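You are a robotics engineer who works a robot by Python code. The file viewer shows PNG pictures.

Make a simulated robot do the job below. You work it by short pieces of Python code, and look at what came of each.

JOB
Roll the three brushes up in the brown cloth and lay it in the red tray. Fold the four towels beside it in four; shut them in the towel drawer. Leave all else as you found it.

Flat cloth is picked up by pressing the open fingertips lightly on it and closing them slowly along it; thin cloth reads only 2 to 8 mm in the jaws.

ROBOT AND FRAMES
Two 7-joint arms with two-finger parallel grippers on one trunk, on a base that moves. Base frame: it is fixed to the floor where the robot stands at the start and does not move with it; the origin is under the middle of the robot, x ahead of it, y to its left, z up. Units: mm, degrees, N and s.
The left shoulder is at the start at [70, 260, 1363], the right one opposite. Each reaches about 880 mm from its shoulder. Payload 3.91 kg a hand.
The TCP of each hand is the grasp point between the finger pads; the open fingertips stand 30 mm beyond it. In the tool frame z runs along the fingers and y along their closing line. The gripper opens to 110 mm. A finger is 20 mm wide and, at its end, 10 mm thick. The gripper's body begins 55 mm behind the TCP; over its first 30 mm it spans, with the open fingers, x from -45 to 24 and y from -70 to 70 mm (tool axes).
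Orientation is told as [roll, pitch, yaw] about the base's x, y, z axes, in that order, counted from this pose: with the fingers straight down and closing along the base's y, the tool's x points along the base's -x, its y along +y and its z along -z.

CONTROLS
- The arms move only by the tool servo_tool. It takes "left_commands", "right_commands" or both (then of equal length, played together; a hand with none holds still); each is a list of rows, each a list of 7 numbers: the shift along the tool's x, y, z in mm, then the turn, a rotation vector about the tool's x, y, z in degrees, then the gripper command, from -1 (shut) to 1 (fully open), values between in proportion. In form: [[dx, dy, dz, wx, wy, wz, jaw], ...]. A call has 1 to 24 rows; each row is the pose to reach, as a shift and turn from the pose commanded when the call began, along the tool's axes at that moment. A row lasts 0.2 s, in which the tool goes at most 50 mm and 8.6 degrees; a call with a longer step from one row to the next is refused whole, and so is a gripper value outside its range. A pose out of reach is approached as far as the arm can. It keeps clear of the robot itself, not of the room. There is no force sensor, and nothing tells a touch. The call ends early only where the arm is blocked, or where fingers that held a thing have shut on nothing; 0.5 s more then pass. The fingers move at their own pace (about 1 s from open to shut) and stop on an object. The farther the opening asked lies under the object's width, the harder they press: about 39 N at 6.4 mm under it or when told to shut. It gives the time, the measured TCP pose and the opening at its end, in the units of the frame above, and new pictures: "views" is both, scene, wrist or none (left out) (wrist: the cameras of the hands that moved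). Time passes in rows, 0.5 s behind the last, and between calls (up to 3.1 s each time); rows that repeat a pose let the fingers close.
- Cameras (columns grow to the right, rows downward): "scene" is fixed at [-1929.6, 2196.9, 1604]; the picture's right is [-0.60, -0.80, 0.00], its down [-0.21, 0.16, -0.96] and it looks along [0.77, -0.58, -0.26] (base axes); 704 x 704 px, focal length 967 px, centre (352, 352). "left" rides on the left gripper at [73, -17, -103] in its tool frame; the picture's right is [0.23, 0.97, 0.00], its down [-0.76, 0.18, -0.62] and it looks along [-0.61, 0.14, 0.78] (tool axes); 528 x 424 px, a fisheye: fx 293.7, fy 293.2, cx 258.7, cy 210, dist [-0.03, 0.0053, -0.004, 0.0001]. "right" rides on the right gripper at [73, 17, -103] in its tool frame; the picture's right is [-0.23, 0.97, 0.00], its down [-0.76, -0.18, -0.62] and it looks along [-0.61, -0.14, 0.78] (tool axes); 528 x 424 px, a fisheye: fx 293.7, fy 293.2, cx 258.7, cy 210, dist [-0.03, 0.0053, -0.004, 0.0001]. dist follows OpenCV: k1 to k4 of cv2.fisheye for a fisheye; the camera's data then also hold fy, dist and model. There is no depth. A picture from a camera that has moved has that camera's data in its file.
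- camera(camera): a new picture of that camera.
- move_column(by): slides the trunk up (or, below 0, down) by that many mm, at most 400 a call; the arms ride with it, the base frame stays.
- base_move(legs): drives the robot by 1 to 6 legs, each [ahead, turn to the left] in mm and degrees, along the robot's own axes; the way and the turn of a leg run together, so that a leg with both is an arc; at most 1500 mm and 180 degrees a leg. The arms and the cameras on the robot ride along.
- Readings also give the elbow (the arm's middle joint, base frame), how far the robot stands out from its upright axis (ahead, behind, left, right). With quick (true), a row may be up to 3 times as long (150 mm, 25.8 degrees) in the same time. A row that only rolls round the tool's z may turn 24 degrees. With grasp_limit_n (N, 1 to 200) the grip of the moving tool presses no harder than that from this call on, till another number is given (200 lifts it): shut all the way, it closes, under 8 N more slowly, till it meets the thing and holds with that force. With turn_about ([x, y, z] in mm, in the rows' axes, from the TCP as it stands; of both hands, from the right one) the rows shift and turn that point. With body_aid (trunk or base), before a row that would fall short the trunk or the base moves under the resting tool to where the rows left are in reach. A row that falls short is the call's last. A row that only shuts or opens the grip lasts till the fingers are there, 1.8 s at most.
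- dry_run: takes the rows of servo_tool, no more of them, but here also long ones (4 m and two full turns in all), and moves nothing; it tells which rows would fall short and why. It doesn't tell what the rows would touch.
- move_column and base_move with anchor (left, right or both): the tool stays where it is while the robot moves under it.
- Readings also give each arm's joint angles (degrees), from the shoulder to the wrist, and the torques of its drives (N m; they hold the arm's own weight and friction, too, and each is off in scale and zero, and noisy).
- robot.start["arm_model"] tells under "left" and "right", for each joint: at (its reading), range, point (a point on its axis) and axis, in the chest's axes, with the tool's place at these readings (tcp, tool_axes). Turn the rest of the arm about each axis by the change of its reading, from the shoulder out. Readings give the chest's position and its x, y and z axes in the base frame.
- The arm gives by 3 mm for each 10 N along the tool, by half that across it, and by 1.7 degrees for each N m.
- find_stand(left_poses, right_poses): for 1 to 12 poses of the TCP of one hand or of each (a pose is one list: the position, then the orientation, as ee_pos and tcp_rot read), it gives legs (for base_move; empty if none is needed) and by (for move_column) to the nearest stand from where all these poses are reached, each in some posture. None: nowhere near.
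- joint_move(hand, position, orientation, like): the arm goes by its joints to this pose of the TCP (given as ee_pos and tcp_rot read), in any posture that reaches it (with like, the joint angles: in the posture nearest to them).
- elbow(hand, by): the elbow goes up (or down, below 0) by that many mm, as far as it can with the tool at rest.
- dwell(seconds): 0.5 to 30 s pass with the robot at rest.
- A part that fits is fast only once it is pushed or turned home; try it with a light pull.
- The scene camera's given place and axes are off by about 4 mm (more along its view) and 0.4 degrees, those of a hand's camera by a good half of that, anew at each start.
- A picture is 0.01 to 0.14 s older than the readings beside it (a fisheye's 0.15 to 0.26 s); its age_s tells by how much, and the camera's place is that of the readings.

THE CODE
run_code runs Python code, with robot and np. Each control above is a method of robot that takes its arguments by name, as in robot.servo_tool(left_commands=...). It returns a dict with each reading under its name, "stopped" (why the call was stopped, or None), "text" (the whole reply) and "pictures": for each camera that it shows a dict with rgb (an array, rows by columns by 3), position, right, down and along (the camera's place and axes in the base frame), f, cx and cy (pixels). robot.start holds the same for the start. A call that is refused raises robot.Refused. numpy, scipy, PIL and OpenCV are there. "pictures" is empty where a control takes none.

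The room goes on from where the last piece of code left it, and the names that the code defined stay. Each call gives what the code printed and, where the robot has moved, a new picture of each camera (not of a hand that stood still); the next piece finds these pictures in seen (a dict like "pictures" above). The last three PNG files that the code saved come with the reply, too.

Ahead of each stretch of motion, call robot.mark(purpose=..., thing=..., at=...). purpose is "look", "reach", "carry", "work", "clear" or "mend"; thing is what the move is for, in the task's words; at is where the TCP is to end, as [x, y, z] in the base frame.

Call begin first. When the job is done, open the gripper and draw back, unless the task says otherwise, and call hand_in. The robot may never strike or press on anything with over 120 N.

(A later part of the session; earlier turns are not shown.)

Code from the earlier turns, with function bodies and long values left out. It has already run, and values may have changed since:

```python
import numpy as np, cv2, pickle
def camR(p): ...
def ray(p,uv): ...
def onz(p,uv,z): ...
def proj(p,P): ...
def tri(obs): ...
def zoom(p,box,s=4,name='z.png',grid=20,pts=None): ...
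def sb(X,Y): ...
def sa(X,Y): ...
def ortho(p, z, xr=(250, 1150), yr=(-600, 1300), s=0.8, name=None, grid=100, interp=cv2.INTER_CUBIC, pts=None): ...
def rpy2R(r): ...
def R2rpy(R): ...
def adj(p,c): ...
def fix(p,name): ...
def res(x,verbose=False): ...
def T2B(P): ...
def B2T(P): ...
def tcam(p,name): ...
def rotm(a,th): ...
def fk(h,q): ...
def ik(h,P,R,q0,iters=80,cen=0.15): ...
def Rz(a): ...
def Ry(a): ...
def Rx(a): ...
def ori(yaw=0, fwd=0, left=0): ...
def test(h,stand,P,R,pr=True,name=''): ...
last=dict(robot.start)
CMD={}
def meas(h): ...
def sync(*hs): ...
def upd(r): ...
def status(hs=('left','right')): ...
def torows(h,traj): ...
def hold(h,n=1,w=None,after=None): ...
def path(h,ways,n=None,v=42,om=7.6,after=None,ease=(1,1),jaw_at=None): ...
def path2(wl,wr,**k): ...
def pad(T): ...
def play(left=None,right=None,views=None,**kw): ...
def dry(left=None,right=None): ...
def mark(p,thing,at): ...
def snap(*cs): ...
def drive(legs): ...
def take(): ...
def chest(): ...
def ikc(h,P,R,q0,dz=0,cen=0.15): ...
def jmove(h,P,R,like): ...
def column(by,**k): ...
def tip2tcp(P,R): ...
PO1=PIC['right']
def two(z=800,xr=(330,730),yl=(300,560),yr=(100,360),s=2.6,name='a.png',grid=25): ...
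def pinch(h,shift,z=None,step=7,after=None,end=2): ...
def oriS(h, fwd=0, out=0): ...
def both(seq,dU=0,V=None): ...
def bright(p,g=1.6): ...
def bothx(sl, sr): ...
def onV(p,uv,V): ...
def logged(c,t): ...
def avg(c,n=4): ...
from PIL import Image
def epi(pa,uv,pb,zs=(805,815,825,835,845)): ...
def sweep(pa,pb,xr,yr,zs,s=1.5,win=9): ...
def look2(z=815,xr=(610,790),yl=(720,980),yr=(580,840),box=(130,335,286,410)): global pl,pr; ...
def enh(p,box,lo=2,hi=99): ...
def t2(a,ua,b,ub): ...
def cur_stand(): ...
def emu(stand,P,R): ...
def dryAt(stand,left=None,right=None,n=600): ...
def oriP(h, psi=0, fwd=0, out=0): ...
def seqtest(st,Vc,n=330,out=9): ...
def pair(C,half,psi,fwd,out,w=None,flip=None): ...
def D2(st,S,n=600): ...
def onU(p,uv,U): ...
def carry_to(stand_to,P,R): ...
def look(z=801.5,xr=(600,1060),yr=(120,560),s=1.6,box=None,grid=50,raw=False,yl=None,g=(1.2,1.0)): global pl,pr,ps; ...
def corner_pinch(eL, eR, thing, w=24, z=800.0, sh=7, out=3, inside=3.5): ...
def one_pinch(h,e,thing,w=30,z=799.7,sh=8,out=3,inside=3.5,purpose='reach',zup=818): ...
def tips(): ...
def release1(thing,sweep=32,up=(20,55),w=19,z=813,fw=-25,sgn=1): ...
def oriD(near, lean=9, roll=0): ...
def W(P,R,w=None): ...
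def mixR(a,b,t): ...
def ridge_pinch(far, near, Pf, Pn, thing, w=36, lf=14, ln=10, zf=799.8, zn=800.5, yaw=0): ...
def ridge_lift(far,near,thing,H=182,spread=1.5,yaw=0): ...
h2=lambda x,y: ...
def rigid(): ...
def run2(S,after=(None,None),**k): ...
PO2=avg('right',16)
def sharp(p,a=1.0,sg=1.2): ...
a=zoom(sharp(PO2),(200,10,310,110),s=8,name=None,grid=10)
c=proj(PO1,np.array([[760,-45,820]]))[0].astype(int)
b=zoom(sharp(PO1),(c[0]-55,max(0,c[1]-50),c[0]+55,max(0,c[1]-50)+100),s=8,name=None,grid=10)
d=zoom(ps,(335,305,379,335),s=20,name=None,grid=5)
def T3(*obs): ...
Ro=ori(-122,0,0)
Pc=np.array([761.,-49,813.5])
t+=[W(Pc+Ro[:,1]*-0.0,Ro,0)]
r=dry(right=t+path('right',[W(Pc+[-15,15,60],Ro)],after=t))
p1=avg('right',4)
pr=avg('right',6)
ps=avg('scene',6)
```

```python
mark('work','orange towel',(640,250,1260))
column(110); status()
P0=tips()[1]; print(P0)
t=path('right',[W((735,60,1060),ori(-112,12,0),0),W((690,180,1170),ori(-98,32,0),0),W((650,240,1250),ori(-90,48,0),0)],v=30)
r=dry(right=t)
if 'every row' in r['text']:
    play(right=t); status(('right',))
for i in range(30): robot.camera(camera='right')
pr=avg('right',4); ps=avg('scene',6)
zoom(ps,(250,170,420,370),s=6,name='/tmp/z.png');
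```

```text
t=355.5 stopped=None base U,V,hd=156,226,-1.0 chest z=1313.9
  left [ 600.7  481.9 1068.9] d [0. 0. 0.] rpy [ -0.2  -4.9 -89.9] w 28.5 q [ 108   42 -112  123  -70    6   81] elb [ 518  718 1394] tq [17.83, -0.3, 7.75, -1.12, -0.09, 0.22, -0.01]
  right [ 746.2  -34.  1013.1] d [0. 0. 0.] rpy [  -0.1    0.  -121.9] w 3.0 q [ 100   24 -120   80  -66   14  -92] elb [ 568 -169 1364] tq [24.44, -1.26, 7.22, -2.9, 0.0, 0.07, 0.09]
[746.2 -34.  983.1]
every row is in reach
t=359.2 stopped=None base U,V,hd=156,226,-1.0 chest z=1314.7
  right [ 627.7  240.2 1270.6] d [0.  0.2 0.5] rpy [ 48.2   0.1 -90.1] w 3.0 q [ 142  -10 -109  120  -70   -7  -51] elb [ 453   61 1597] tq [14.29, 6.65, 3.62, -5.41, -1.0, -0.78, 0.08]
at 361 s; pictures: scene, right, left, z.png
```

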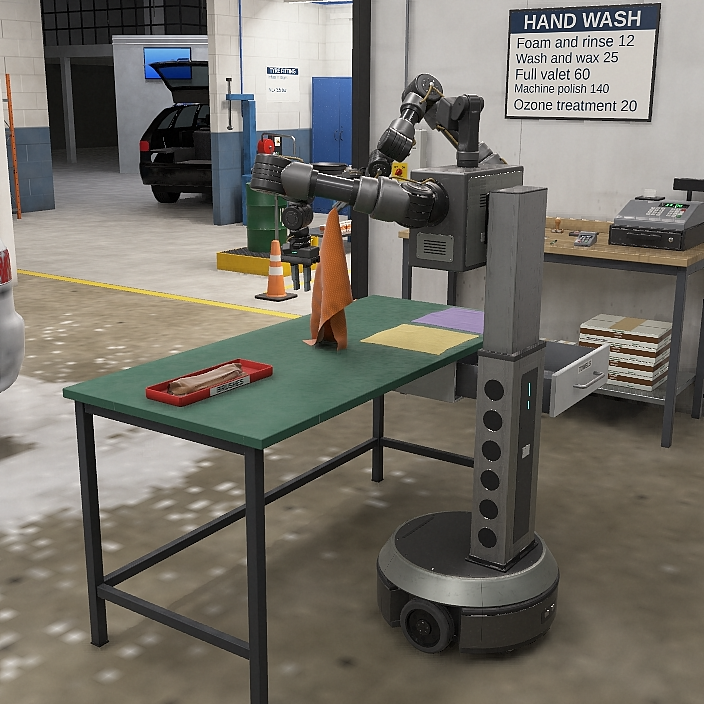

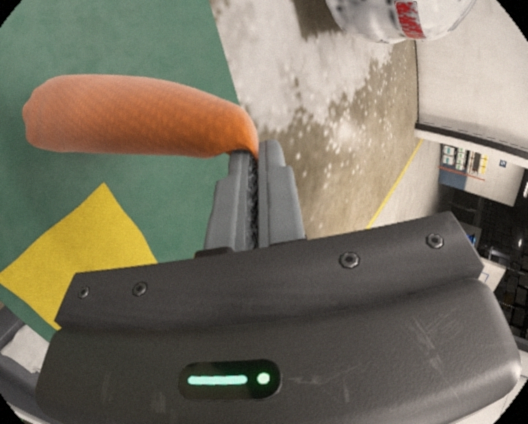

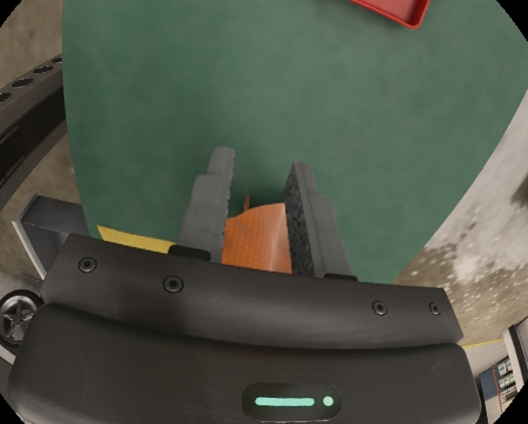

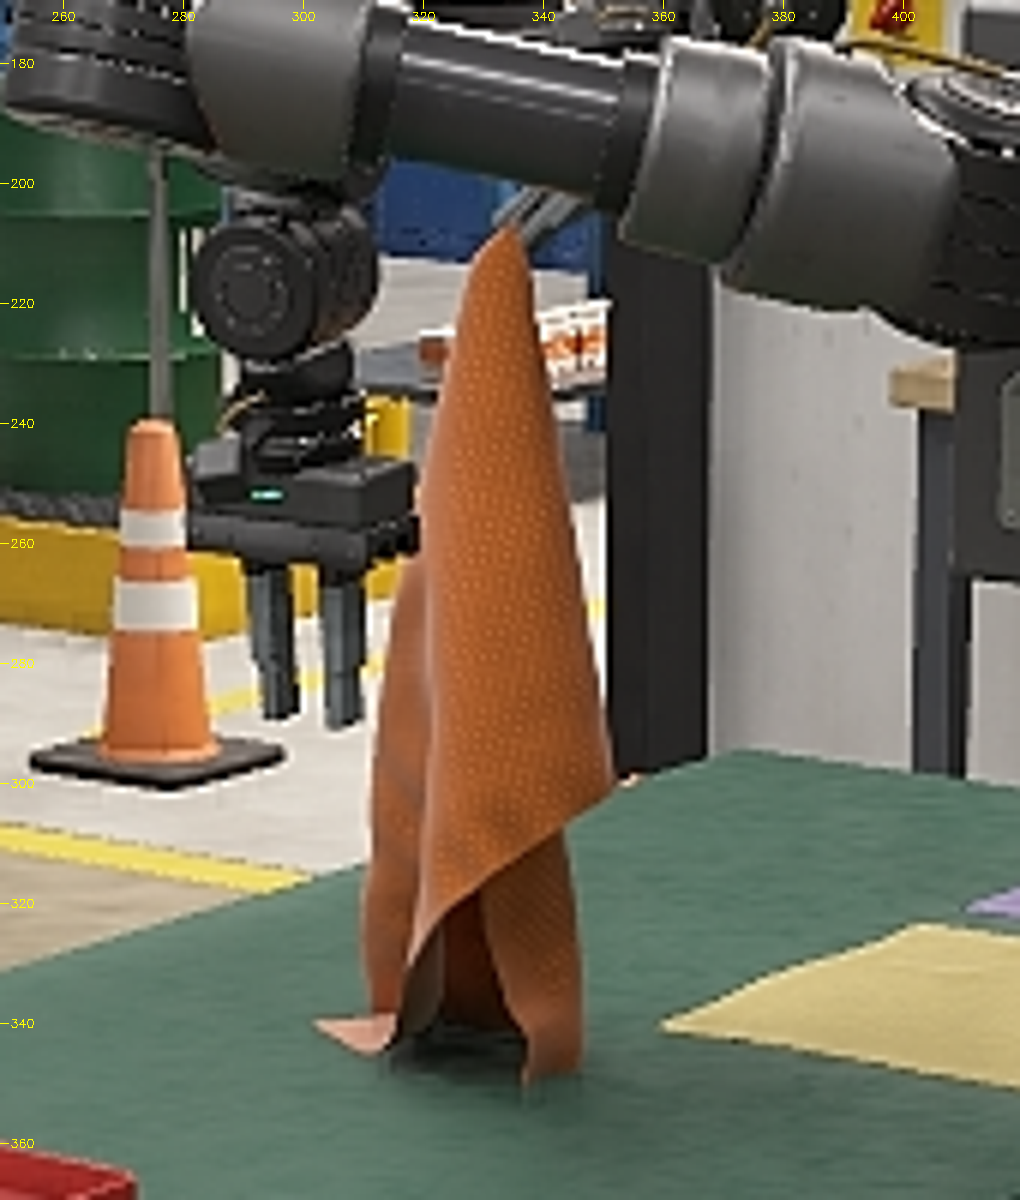

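```python
pl=avg('left',8); ps=avg('scene',12); pr=avg('right',6)
print('below grip',np.round(proj(ps,np.array([[650,240,800],[650,240,1250],[650,240,950]])),1))
for uv in [(355.5,299),(337,353),(302,340),(346,347),(313,344)]:
    print(uv,'on table',np.round(onz(ps,uv,802)),'on V=240',np.round(onV(ps,np.array([uv]),240)[0]))
a=zoom(bright(pl,1.3),(190,160,330,290),s=6,name=None,grid=10)
b=zoom(ps,(295,285,365,361),s=10,name=None,grid=10)
b=np.pad(b,((0,a.shape[0]-b.shape[0]),(0,0),(0,0)))
Image.fromarray(np.hstack([a,b])).save('/tmp/z.png')
```

```text
below grip [[335.5 348.6]
 [335.7 209. ]
 [335.6 303.2]]
(355.5, 299) on table [1027. -431.  802.] on V=240 [573. 240. 973.]
(337, 353) on table [610. 288. 802.] on V=240 [644. 240. 786.]
(302, 340) on table [801. 220. 802.] on V=240 [786. 240. 808.]
(346, 347) on table [629. 210. 802.] on V=240 [609. 240. 812.]
(313, 344) on table [740. 241. 802.] on V=240 [741. 240. 802.]
at 361 s; pictures: z.png
```

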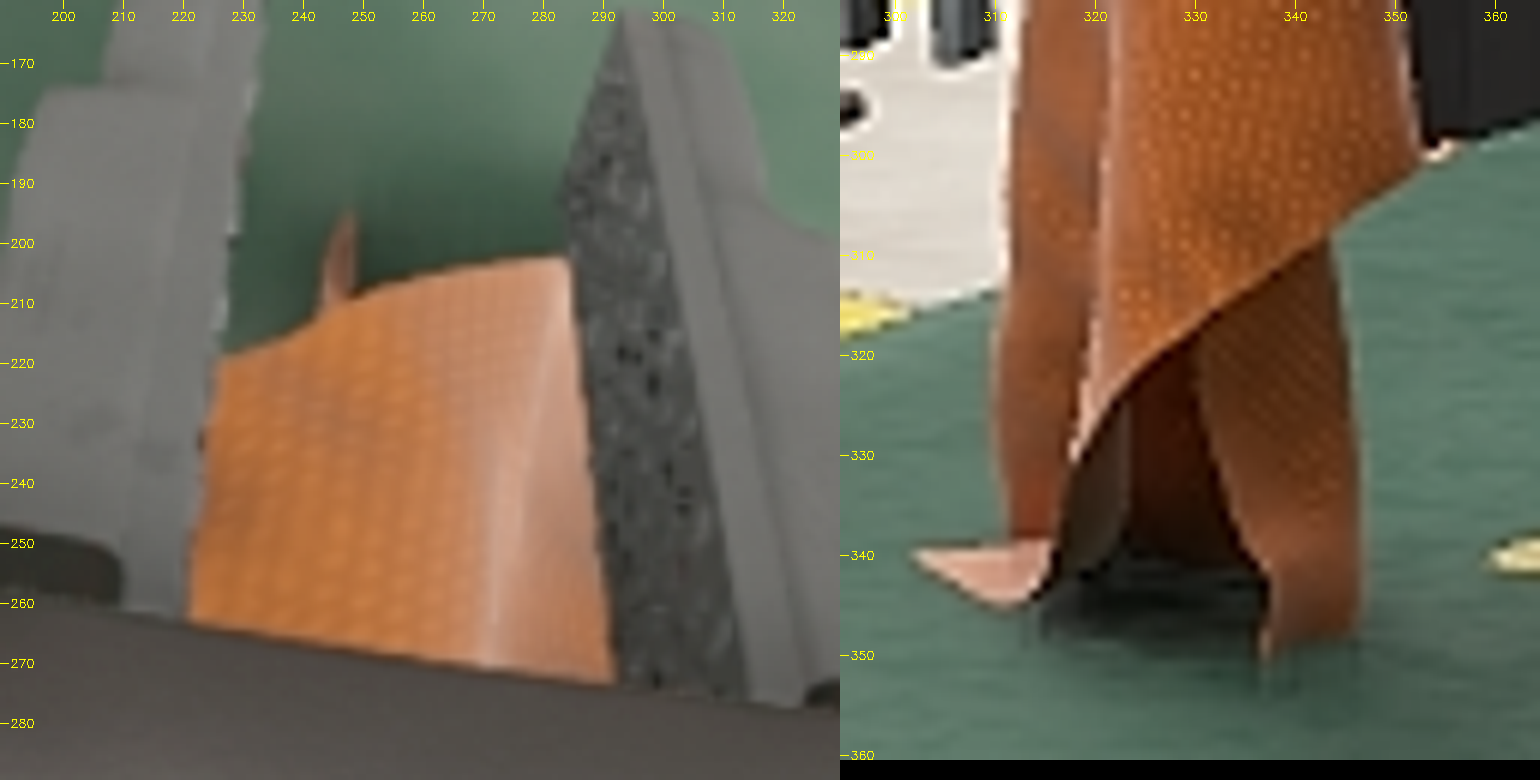

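```python
T3((pl,(248,194)),(ps,(337,351)))
edge_s=np.array([[317.5,331],[320,326],[323,322],[330,317.5],[337,313],[344,308],[349,303.5],[352.5,300.5]])
es=np.vstack([np.linspace(a,b,20) for a,b in zip(edge_s,edge_s[1:])])
for uv in [(284,202.5),(270,203.5),(258,206),(246,210),(236,215.5),(226,219)]:
    best=min(((np.abs(tri([(pl,uv),(ps,tuple(q))])[1]).max(),i) for i,q in enumerate(es)))
    print(uv,np.round(es[best[1]],1),np.round(tri([(pl,uv),(ps,tuple(es[best[1]]))])[0]),best[0])
d=ray(ps,(355.5,299))[0]; o=ps['position']
for V in(200,230,260,290): print(np.round(o+d*(V-o[1])/d[1]), np.round(proj(pl,(o+d*(V-o[1])/d[1])[None])[0]), np.round(proj(pr,(o+d*(V-o[1])/d[1])[None])[0]))
```

```text
[625.6 264.9 801.5] 0.4
(284, 202.5) [317.5 331. ] [665. 319. 872.] 0.7
(270, 203.5) [320. 326.] [643. 334. 894.] 0.1
(258, 206) [323. 322.] [627. 340. 911.] 0.0
(246, 210) [326.7 319.6] [613. 339. 920.] 0.0
(236, 215.5) [330.  317.5] [603. 336. 928.] 0.1
(226, 219) [332.9 315.6] [593. 335. 935.] 0.2
[600. 200. 963.] [216. 300.] [ 81. 174.]
[580. 230. 971.] [203. 292.] [ 59. 165.]
[560. 260. 978.] [187. 282.] [ 36. 155.]
[539. 290. 986.] [169. 270.] [ 11. 145.]
at 361 s; pictures: none, as the robot has not moved
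```

```python
mark('work','orange towel',(690,215,1365))
column(95)
Rl=Rz(-35)@ori(180,68,0)
wl=[W((590,500,1120),mixR(CMD['left'][1],Rl,.5),45),W((600,490,1110),Rl,50)]
wr=[W((700,215,1345),ori(-180,45,0),0)]
tl,tr=path2(wl,wr,v=30,om=7.5)
print(len(tl)); r=dry(left=tl,right=tr)
if 'every row' in r['text']:
    play(left=tl,right=tr); status()
for i in range(60): robot.camera(camera='left')
pl=avg('left',4); pr=avg('right',4); ps=avg('scene',6)
zoom(ps,(250,150,420,370),s=5,name='/tmp/z.png');
Image.fromarray(bright(pl,1.2)['rgb']).resize((1056,848),Image.LANCZOS).save('/tmp/left_now.png')
```

```text
20
left hand would fall short: row 8, 9, 10, 11, 12, 13, 14, 15, 16, 17, 18, 19, 20 (row 8: joint 3, 4 at its end (1 is at the shoulder); short by 5.0 mm and 9.0 degrees; another posture of the arm reaches the last pose; with body_aid the robot looks for a place from which the rows are in reach)
at 366 s; pictures: scene, right, left, z.png, left_now.png
```

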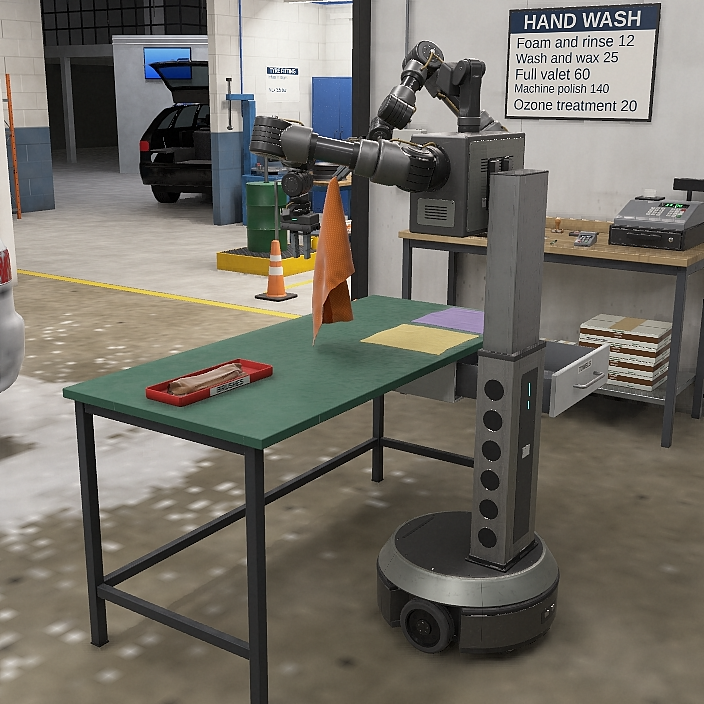

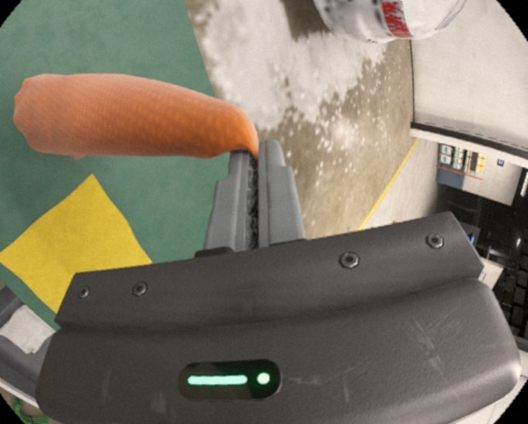

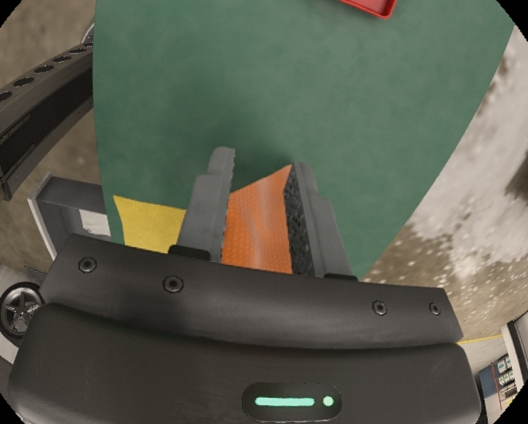

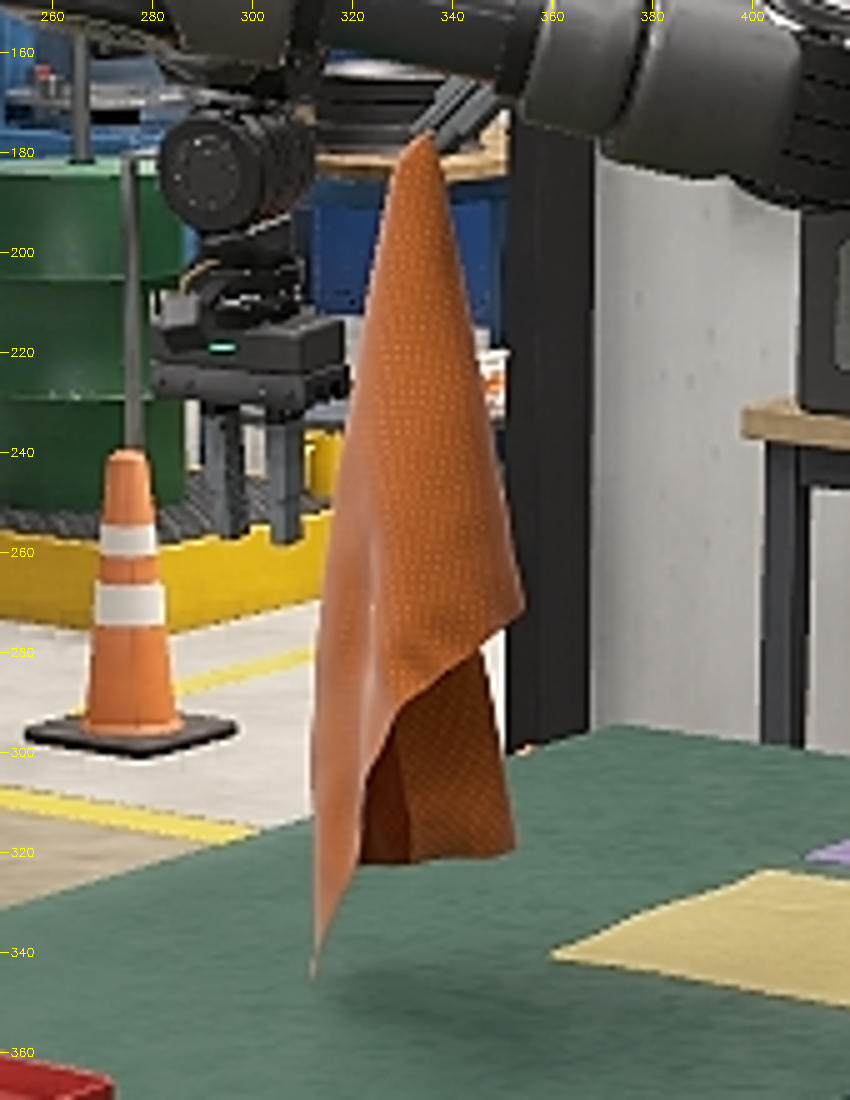

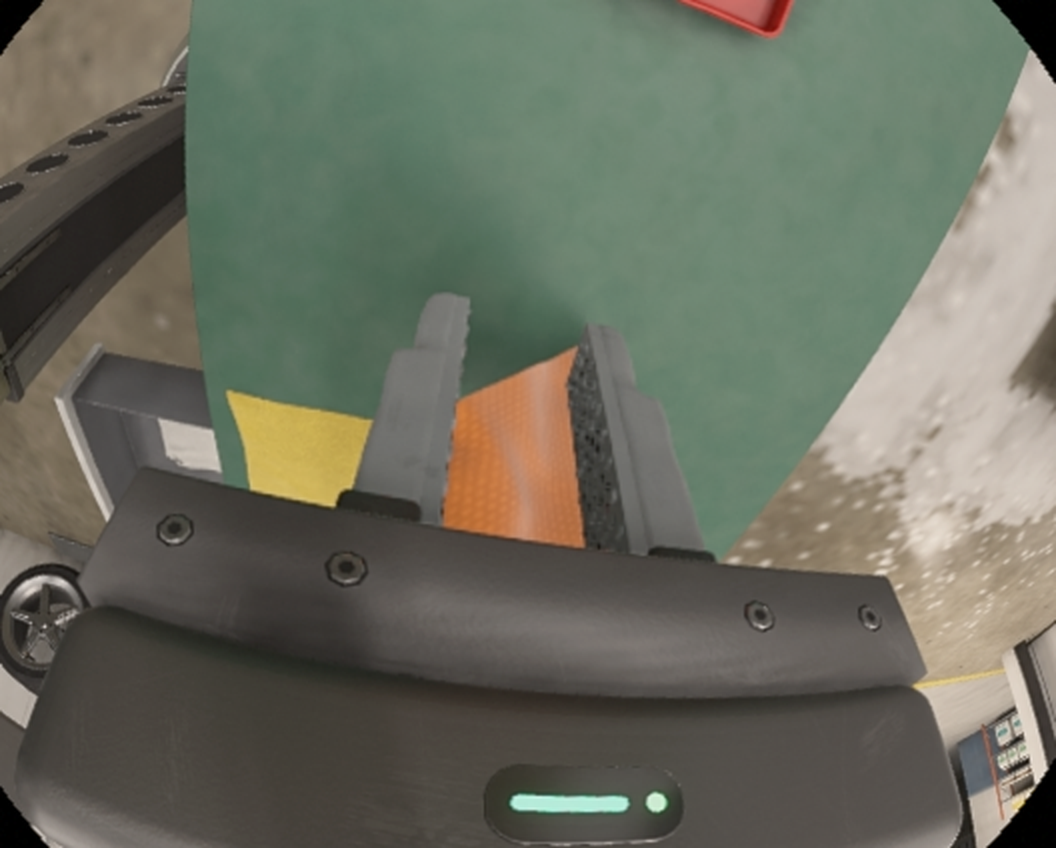

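```python
status()
for brg,pit,P in [(-45,68,(660,490,1080)),(-45,55,(660,490,1090)),(-60,68,(700,520,1080)),(-30,60,(680,440,1080))]:
    Rl=Rz(brg)@ori(180,pit,0); dv=Rl[:,2]
    wl=[W((np.array(P)+[600,480,1134])/2+[15,15,0],mixR(CMD['left'][1],Rl,.5),45),W(P,Rl,50),W(np.array(P)+150*dv,Rl,50)]
    wr=[W((770,190,1345),ori(-180,48,0),0)]
    tl,tr=path2(wl,wr,v=30,om=7.5); print(brg,pit); 
    r=robot.dry_run(**{h+'_commands':torows(h,[t[i] for i in np.unique(np.round(np.linspace(0,len(t)-1,20)).astype(int))]) for h,t in(('left',tl),('right',tr))}); print(r['text'][:500])
```

```text
t=363.1 stopped=None base U,V,hd=156,226,-1.0 chest z=1409.3
  left [ 600.7  482.  1164.1] d [0. 0. 0.] rpy [ -0.2  -4.9 -89.9] w 28.5 q [ 108   42 -112  123  -70    6   81] elb [ 518  718 1488] tq [17.72, -0.73, 7.53, -0.76, -0.13, 0.23, -0.03]
  right [ 628.2  240.3 1363.8] d [0. 0. 0.] rpy [ 48.1   0.1 -90.1] w 3.0 q [ 142  -11 -109  121  -70   -7  -51] elb [ 453   63 1692] tq [14.29, 7.56, 4.85, -5.45, -0.98, -0.61, 0.0]
-45 68
every row is in reach
-45 55
every row is in reach
-60 68
every row is in reach
-30 60
every row is in reach
at 369 s; pictures: scene
```

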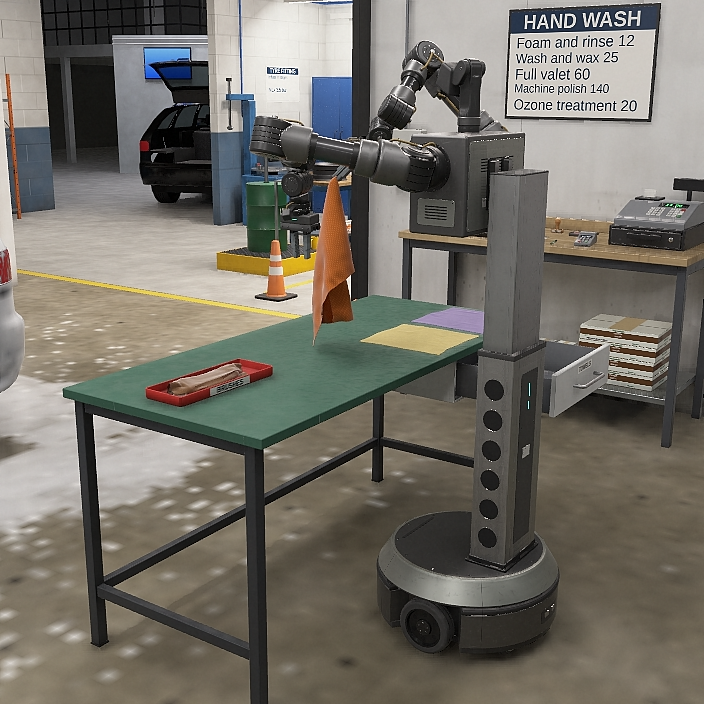

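```python
Rl=Rz(-38)@ori(180,66,0); P=np.array([675.,455,1090])
wl=[W((P+[600,480,1134])/2+[15,15,0],mixR(CMD['left'][1],Rl,.5),45),W(P,Rl,50)]
wr=[W((770,190,1350),ori(-180,48,0),0)]
tl,tr=path2(wl,wr,v=30,om=7.5)
r=dry(left=tl,right=tr); assert 'every row' in r['text']
mark('reach','orange towel',(780,310,1085))
play(left=tl,right=tr); status()
for i in range(60): robot.camera(camera='left')
pl=avg('left',4); pr=avg('right',4); ps=avg('scene',6)
zoom(ps,(220,150,390,370),s=5,name='/tmp/z.png');
Image.fromarray(bright(pl,1.2)['rgb']).resize((1056,848),Image.LANCZOS).save('/tmp/left_now.png')
```

```text
every row is in reach
t=373.8 stopped=None base U,V,hd=156,226,-1.0 chest z=1409.6
  left [ 652.9  471.8 1103.3] d [-0.5 -0.   1.1] rpy [ -0.7  66.1 141.4] w 49.6 q [  52   67  -93  124   12  -23 -118] elb [ 367  822 1300] tq [11.7, 5.39, 6.98, 3.25, 1.34, 0.46, 0.01]
  right [ 746.8  190.  1371.6] d [-0.9 -0.   1.5] rpy [   0.3   47.8 -179.7] w 3.0 q [ 129    2 -112  104  -70  -14   10] elb [ 518  -24 1642] tq [18.91, 2.55, 5.99, -5.34, -0.17, -0.93, 0.12]
at 376 s; pictures: scene, right, left, z.png, left_now.png
```

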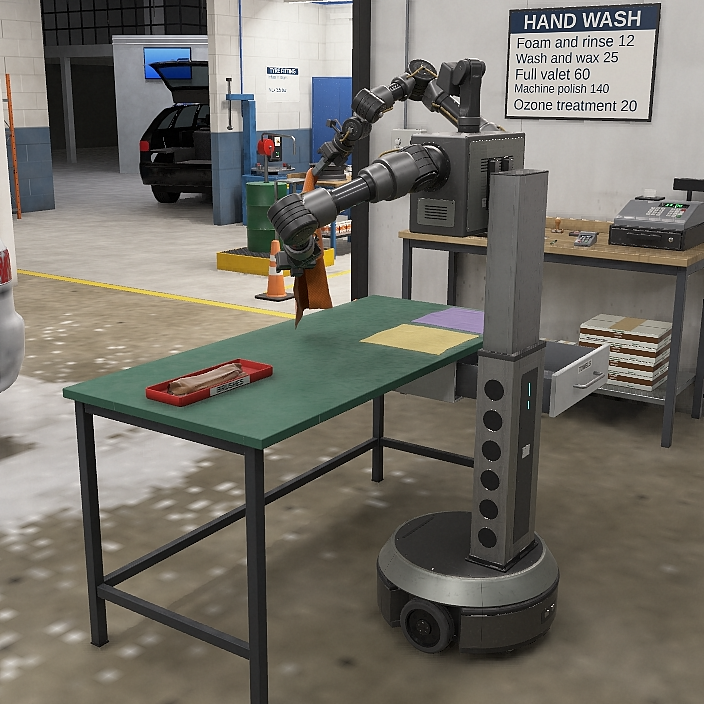

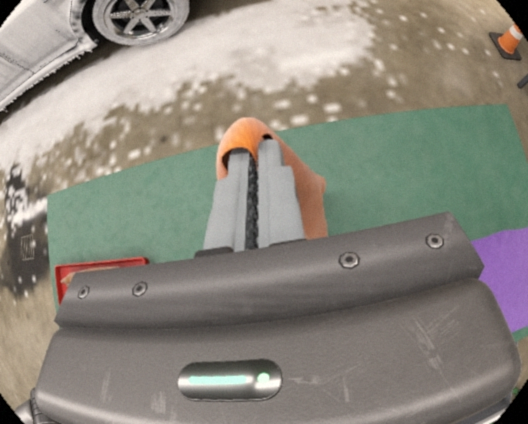

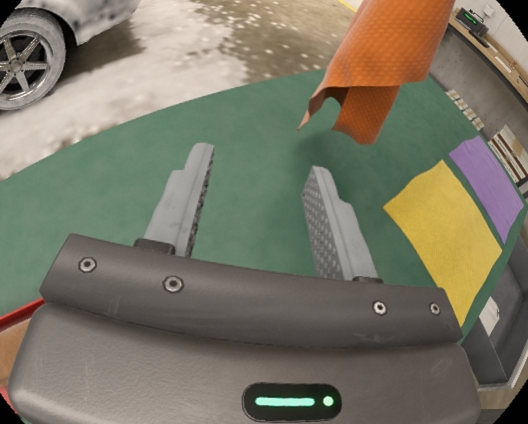

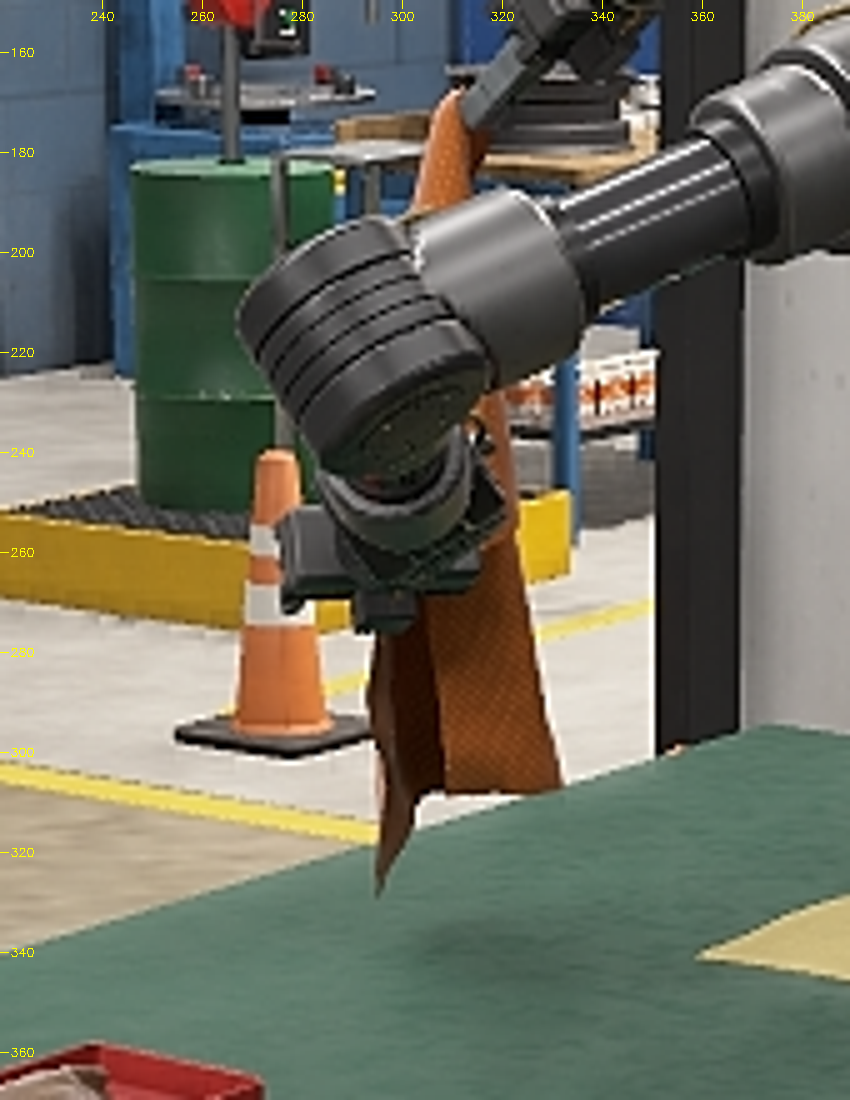

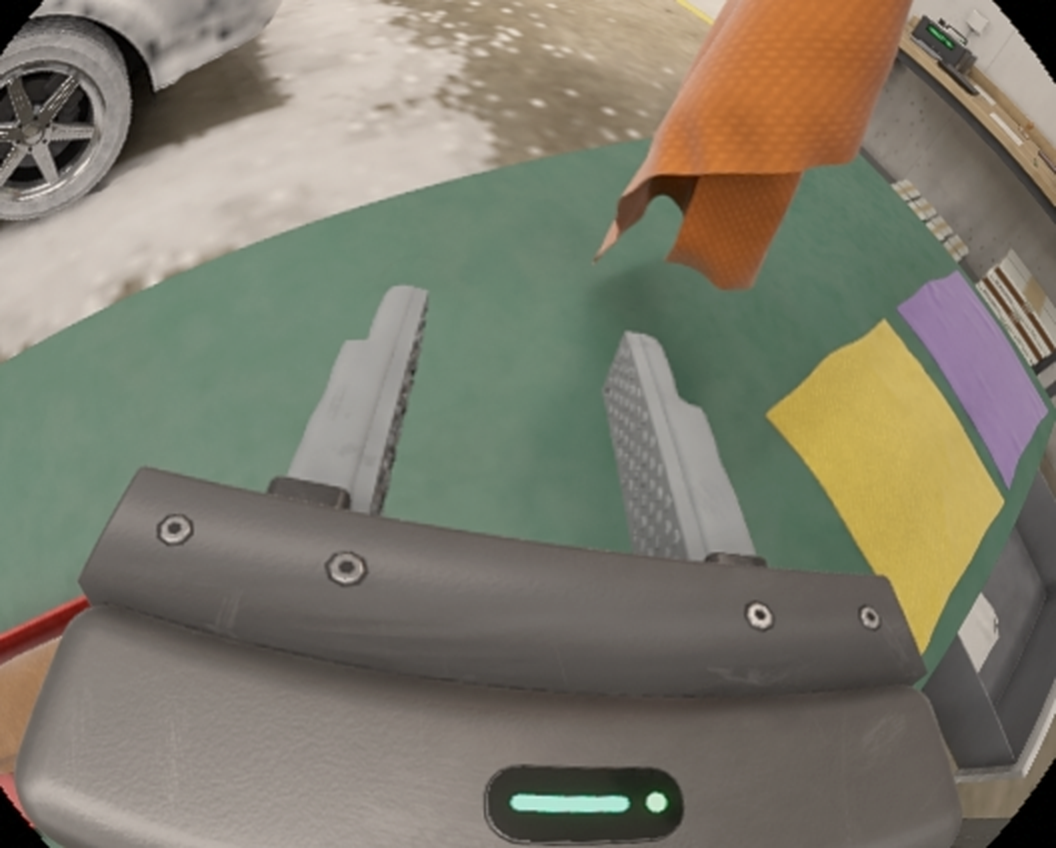

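```python
pl=avg('left',8); ps=avg('scene',10)
a=zoom(sharp(pl),(300,0,460,160),s=6,name=None,grid=10); b=zoom(ps,(290,230,350,326),s=10,name=None,grid=10)
Image.fromarray(np.hstack([a,b])).save('/tmp/z.png')
B=T3((pl,(425,81)),(ps,(322.5,256))); T3((pl,(298,130)),(ps,(295,329))); T3((pl,(374,143)),(ps,(332,307.5)))
A_=tips()[1]; print(A_,np.linalg.norm(B-A_))
d=ray(pl,(425,81))[0]; o=np.array(pl['position'])
for s in range(260,400,20): P=o+d*s; print(s,np.round(P),round(np.linalg.norm(P-A_)),np.round(proj(ps,P[None])[0],1))
```

```text
[ 698.4  244.8 1097.3] 0.9
[849.8 194.  827.7] 0.3
[731.5 146.8 908.3] 0.5
[ 770.  190. 1350.] 268.2807048580091
260 [ 685.  294. 1116.] 270 [316.7 252.8]
280 [ 690.  276. 1109.] 268 [318.7 254.2]
300 [ 695.  258. 1102.] 268 [320.7 255.6]
320 [ 700.  240. 1094.] 270 [322.7 256.9]
340 [ 706.  222. 1087.] 273 [324.7 258.3]
360 [ 711.  204. 1080.] 277 [326.6 259.6]
380 [ 716.  186. 1073.] 283 [328.5 260.9]
at 376 s; pictures: z.png
```

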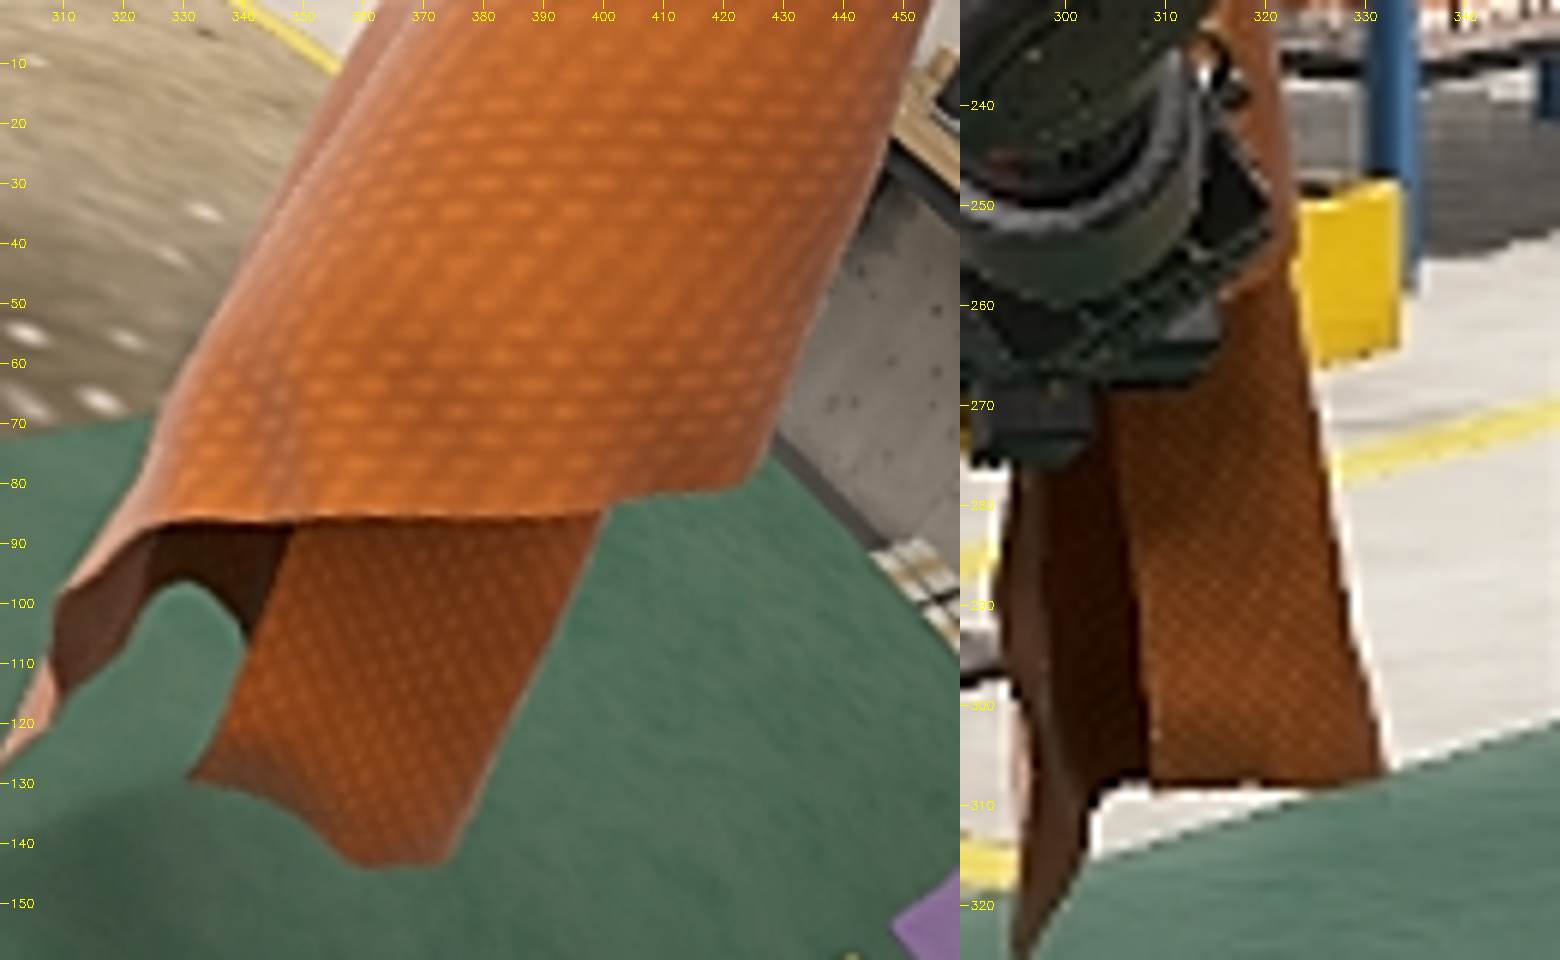

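```python
mark('work','orange towel',(800,-190,885))
column(-100)
Rr=CMD['right'][1]; Rl=oriP('left',20,0,12)
wr=[W((772,90,1170),Rr,0),W((778,-40,1030),Rr,0),W((800,-150,905),Rr,0),W((825,-190,865),Rr,0)]
wl=[W((680,440,1000),mixR(CMD['left'][1],Rl,.3),40),W((680,300,980),mixR(CMD['left'][1],Rl,.75),34),W((685,110,940),Rl,30)]
tl,tr=path2(wl,wr,v=27,om=7.5)
print(len(tl)); r=dry(left=tl+path('left',[W((690,60,801),Rl)],after=tl),right=tr)
if 'every row' in r['text']:
    play(left=tl,right=tr); status()
    look(803,xr=(560,960),yr=(-260,100),yl=(-100,300),s=2,grid=50,box=(260,260,420,370),raw=True)
```

```text
25
left hand would fall short: row 23, 24 (row 23: joint 2 at its end (1 is at the shoulder); short by 15.0 mm and 0.0 degrees; the last pose is in reach with the trunk moved by -50.0 mm; with body_aid the robot looks for a place from which the rows are in reach)
at 378 s; pictures: scene, right, left
```

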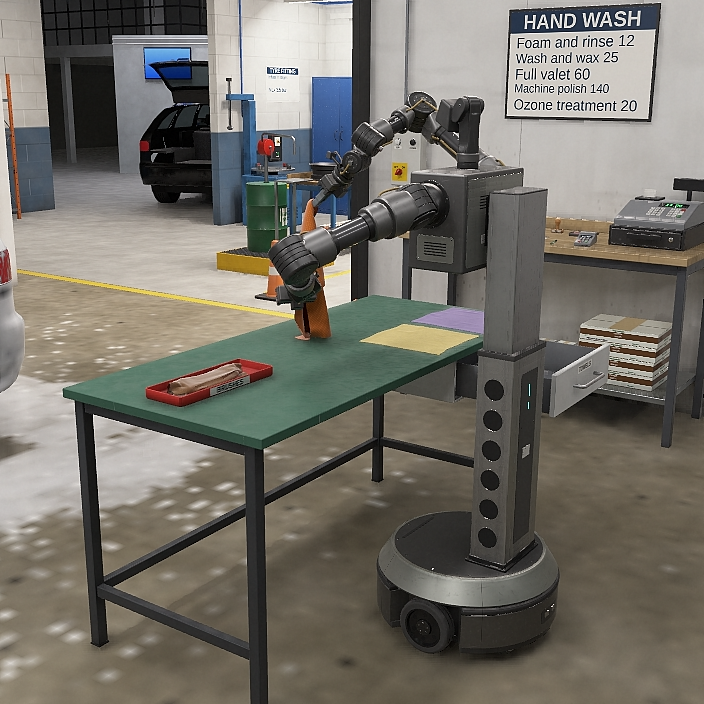

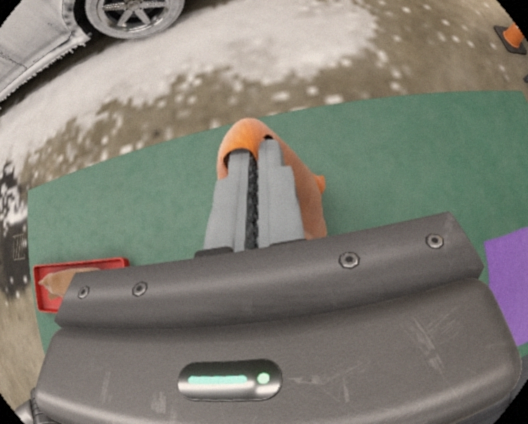

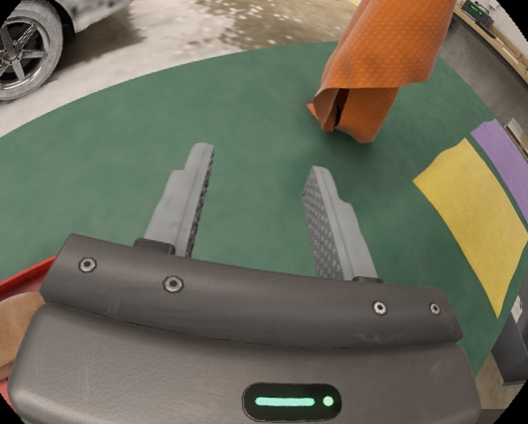

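```python
wr=[W((772,95,1170),Rr,0),W((778,-30,1030),Rr,0),W((798,-135,905),Rr,0),W((822,-172,865),Rr,0)]
wl=[W((680,440,1000),mixR(CMD['left'][1],Rl,.3),40),W((680,310,980),mixR(CMD['left'][1],Rl,.75),34),W((685,130,940),Rl,30)]
tl,tr=path2(wl,wr,v=28,om=7.8)
r=dry(left=tl,right=tr); assert 'every row' in r['text']
play(left=tl,right=tr); status()
look(803,xr=(560,960),yr=(-260,100),yl=(-100,300),s=2,grid=50,box=(260,260,420,370),raw=True)
```

```text
every row is in reach
t=385.3 stopped=None base U,V,hd=156,226,-1.0 chest z=1309.7
  left [682.1 135.6 969. ] d [-0.7 -0.3 -0.3] rpy [ -0.1 -12.3 -70.2] w 30.7 q [  86   -7 -102   72  -66   -2   99] elb [ 595  408 1278] tq [21.99, 0.23, 7.5, -0.05, 0.34, 0.14, -0.1]
  right [ 800.9 -171.6  883.5] d [ 1.1  0.4 -1.7] rpy [ -0.1  48.1 180. ] w 3.0 q [  76   48 -123   85   -3  -31  -68] elb [ 476 -298 1228] tq [19.66, 1.74, 7.27, -0.87, 1.32, -0.45, 0.01]
at 385 s; pictures: scene, right, left, o.png, left_now.png, right_now.png
```

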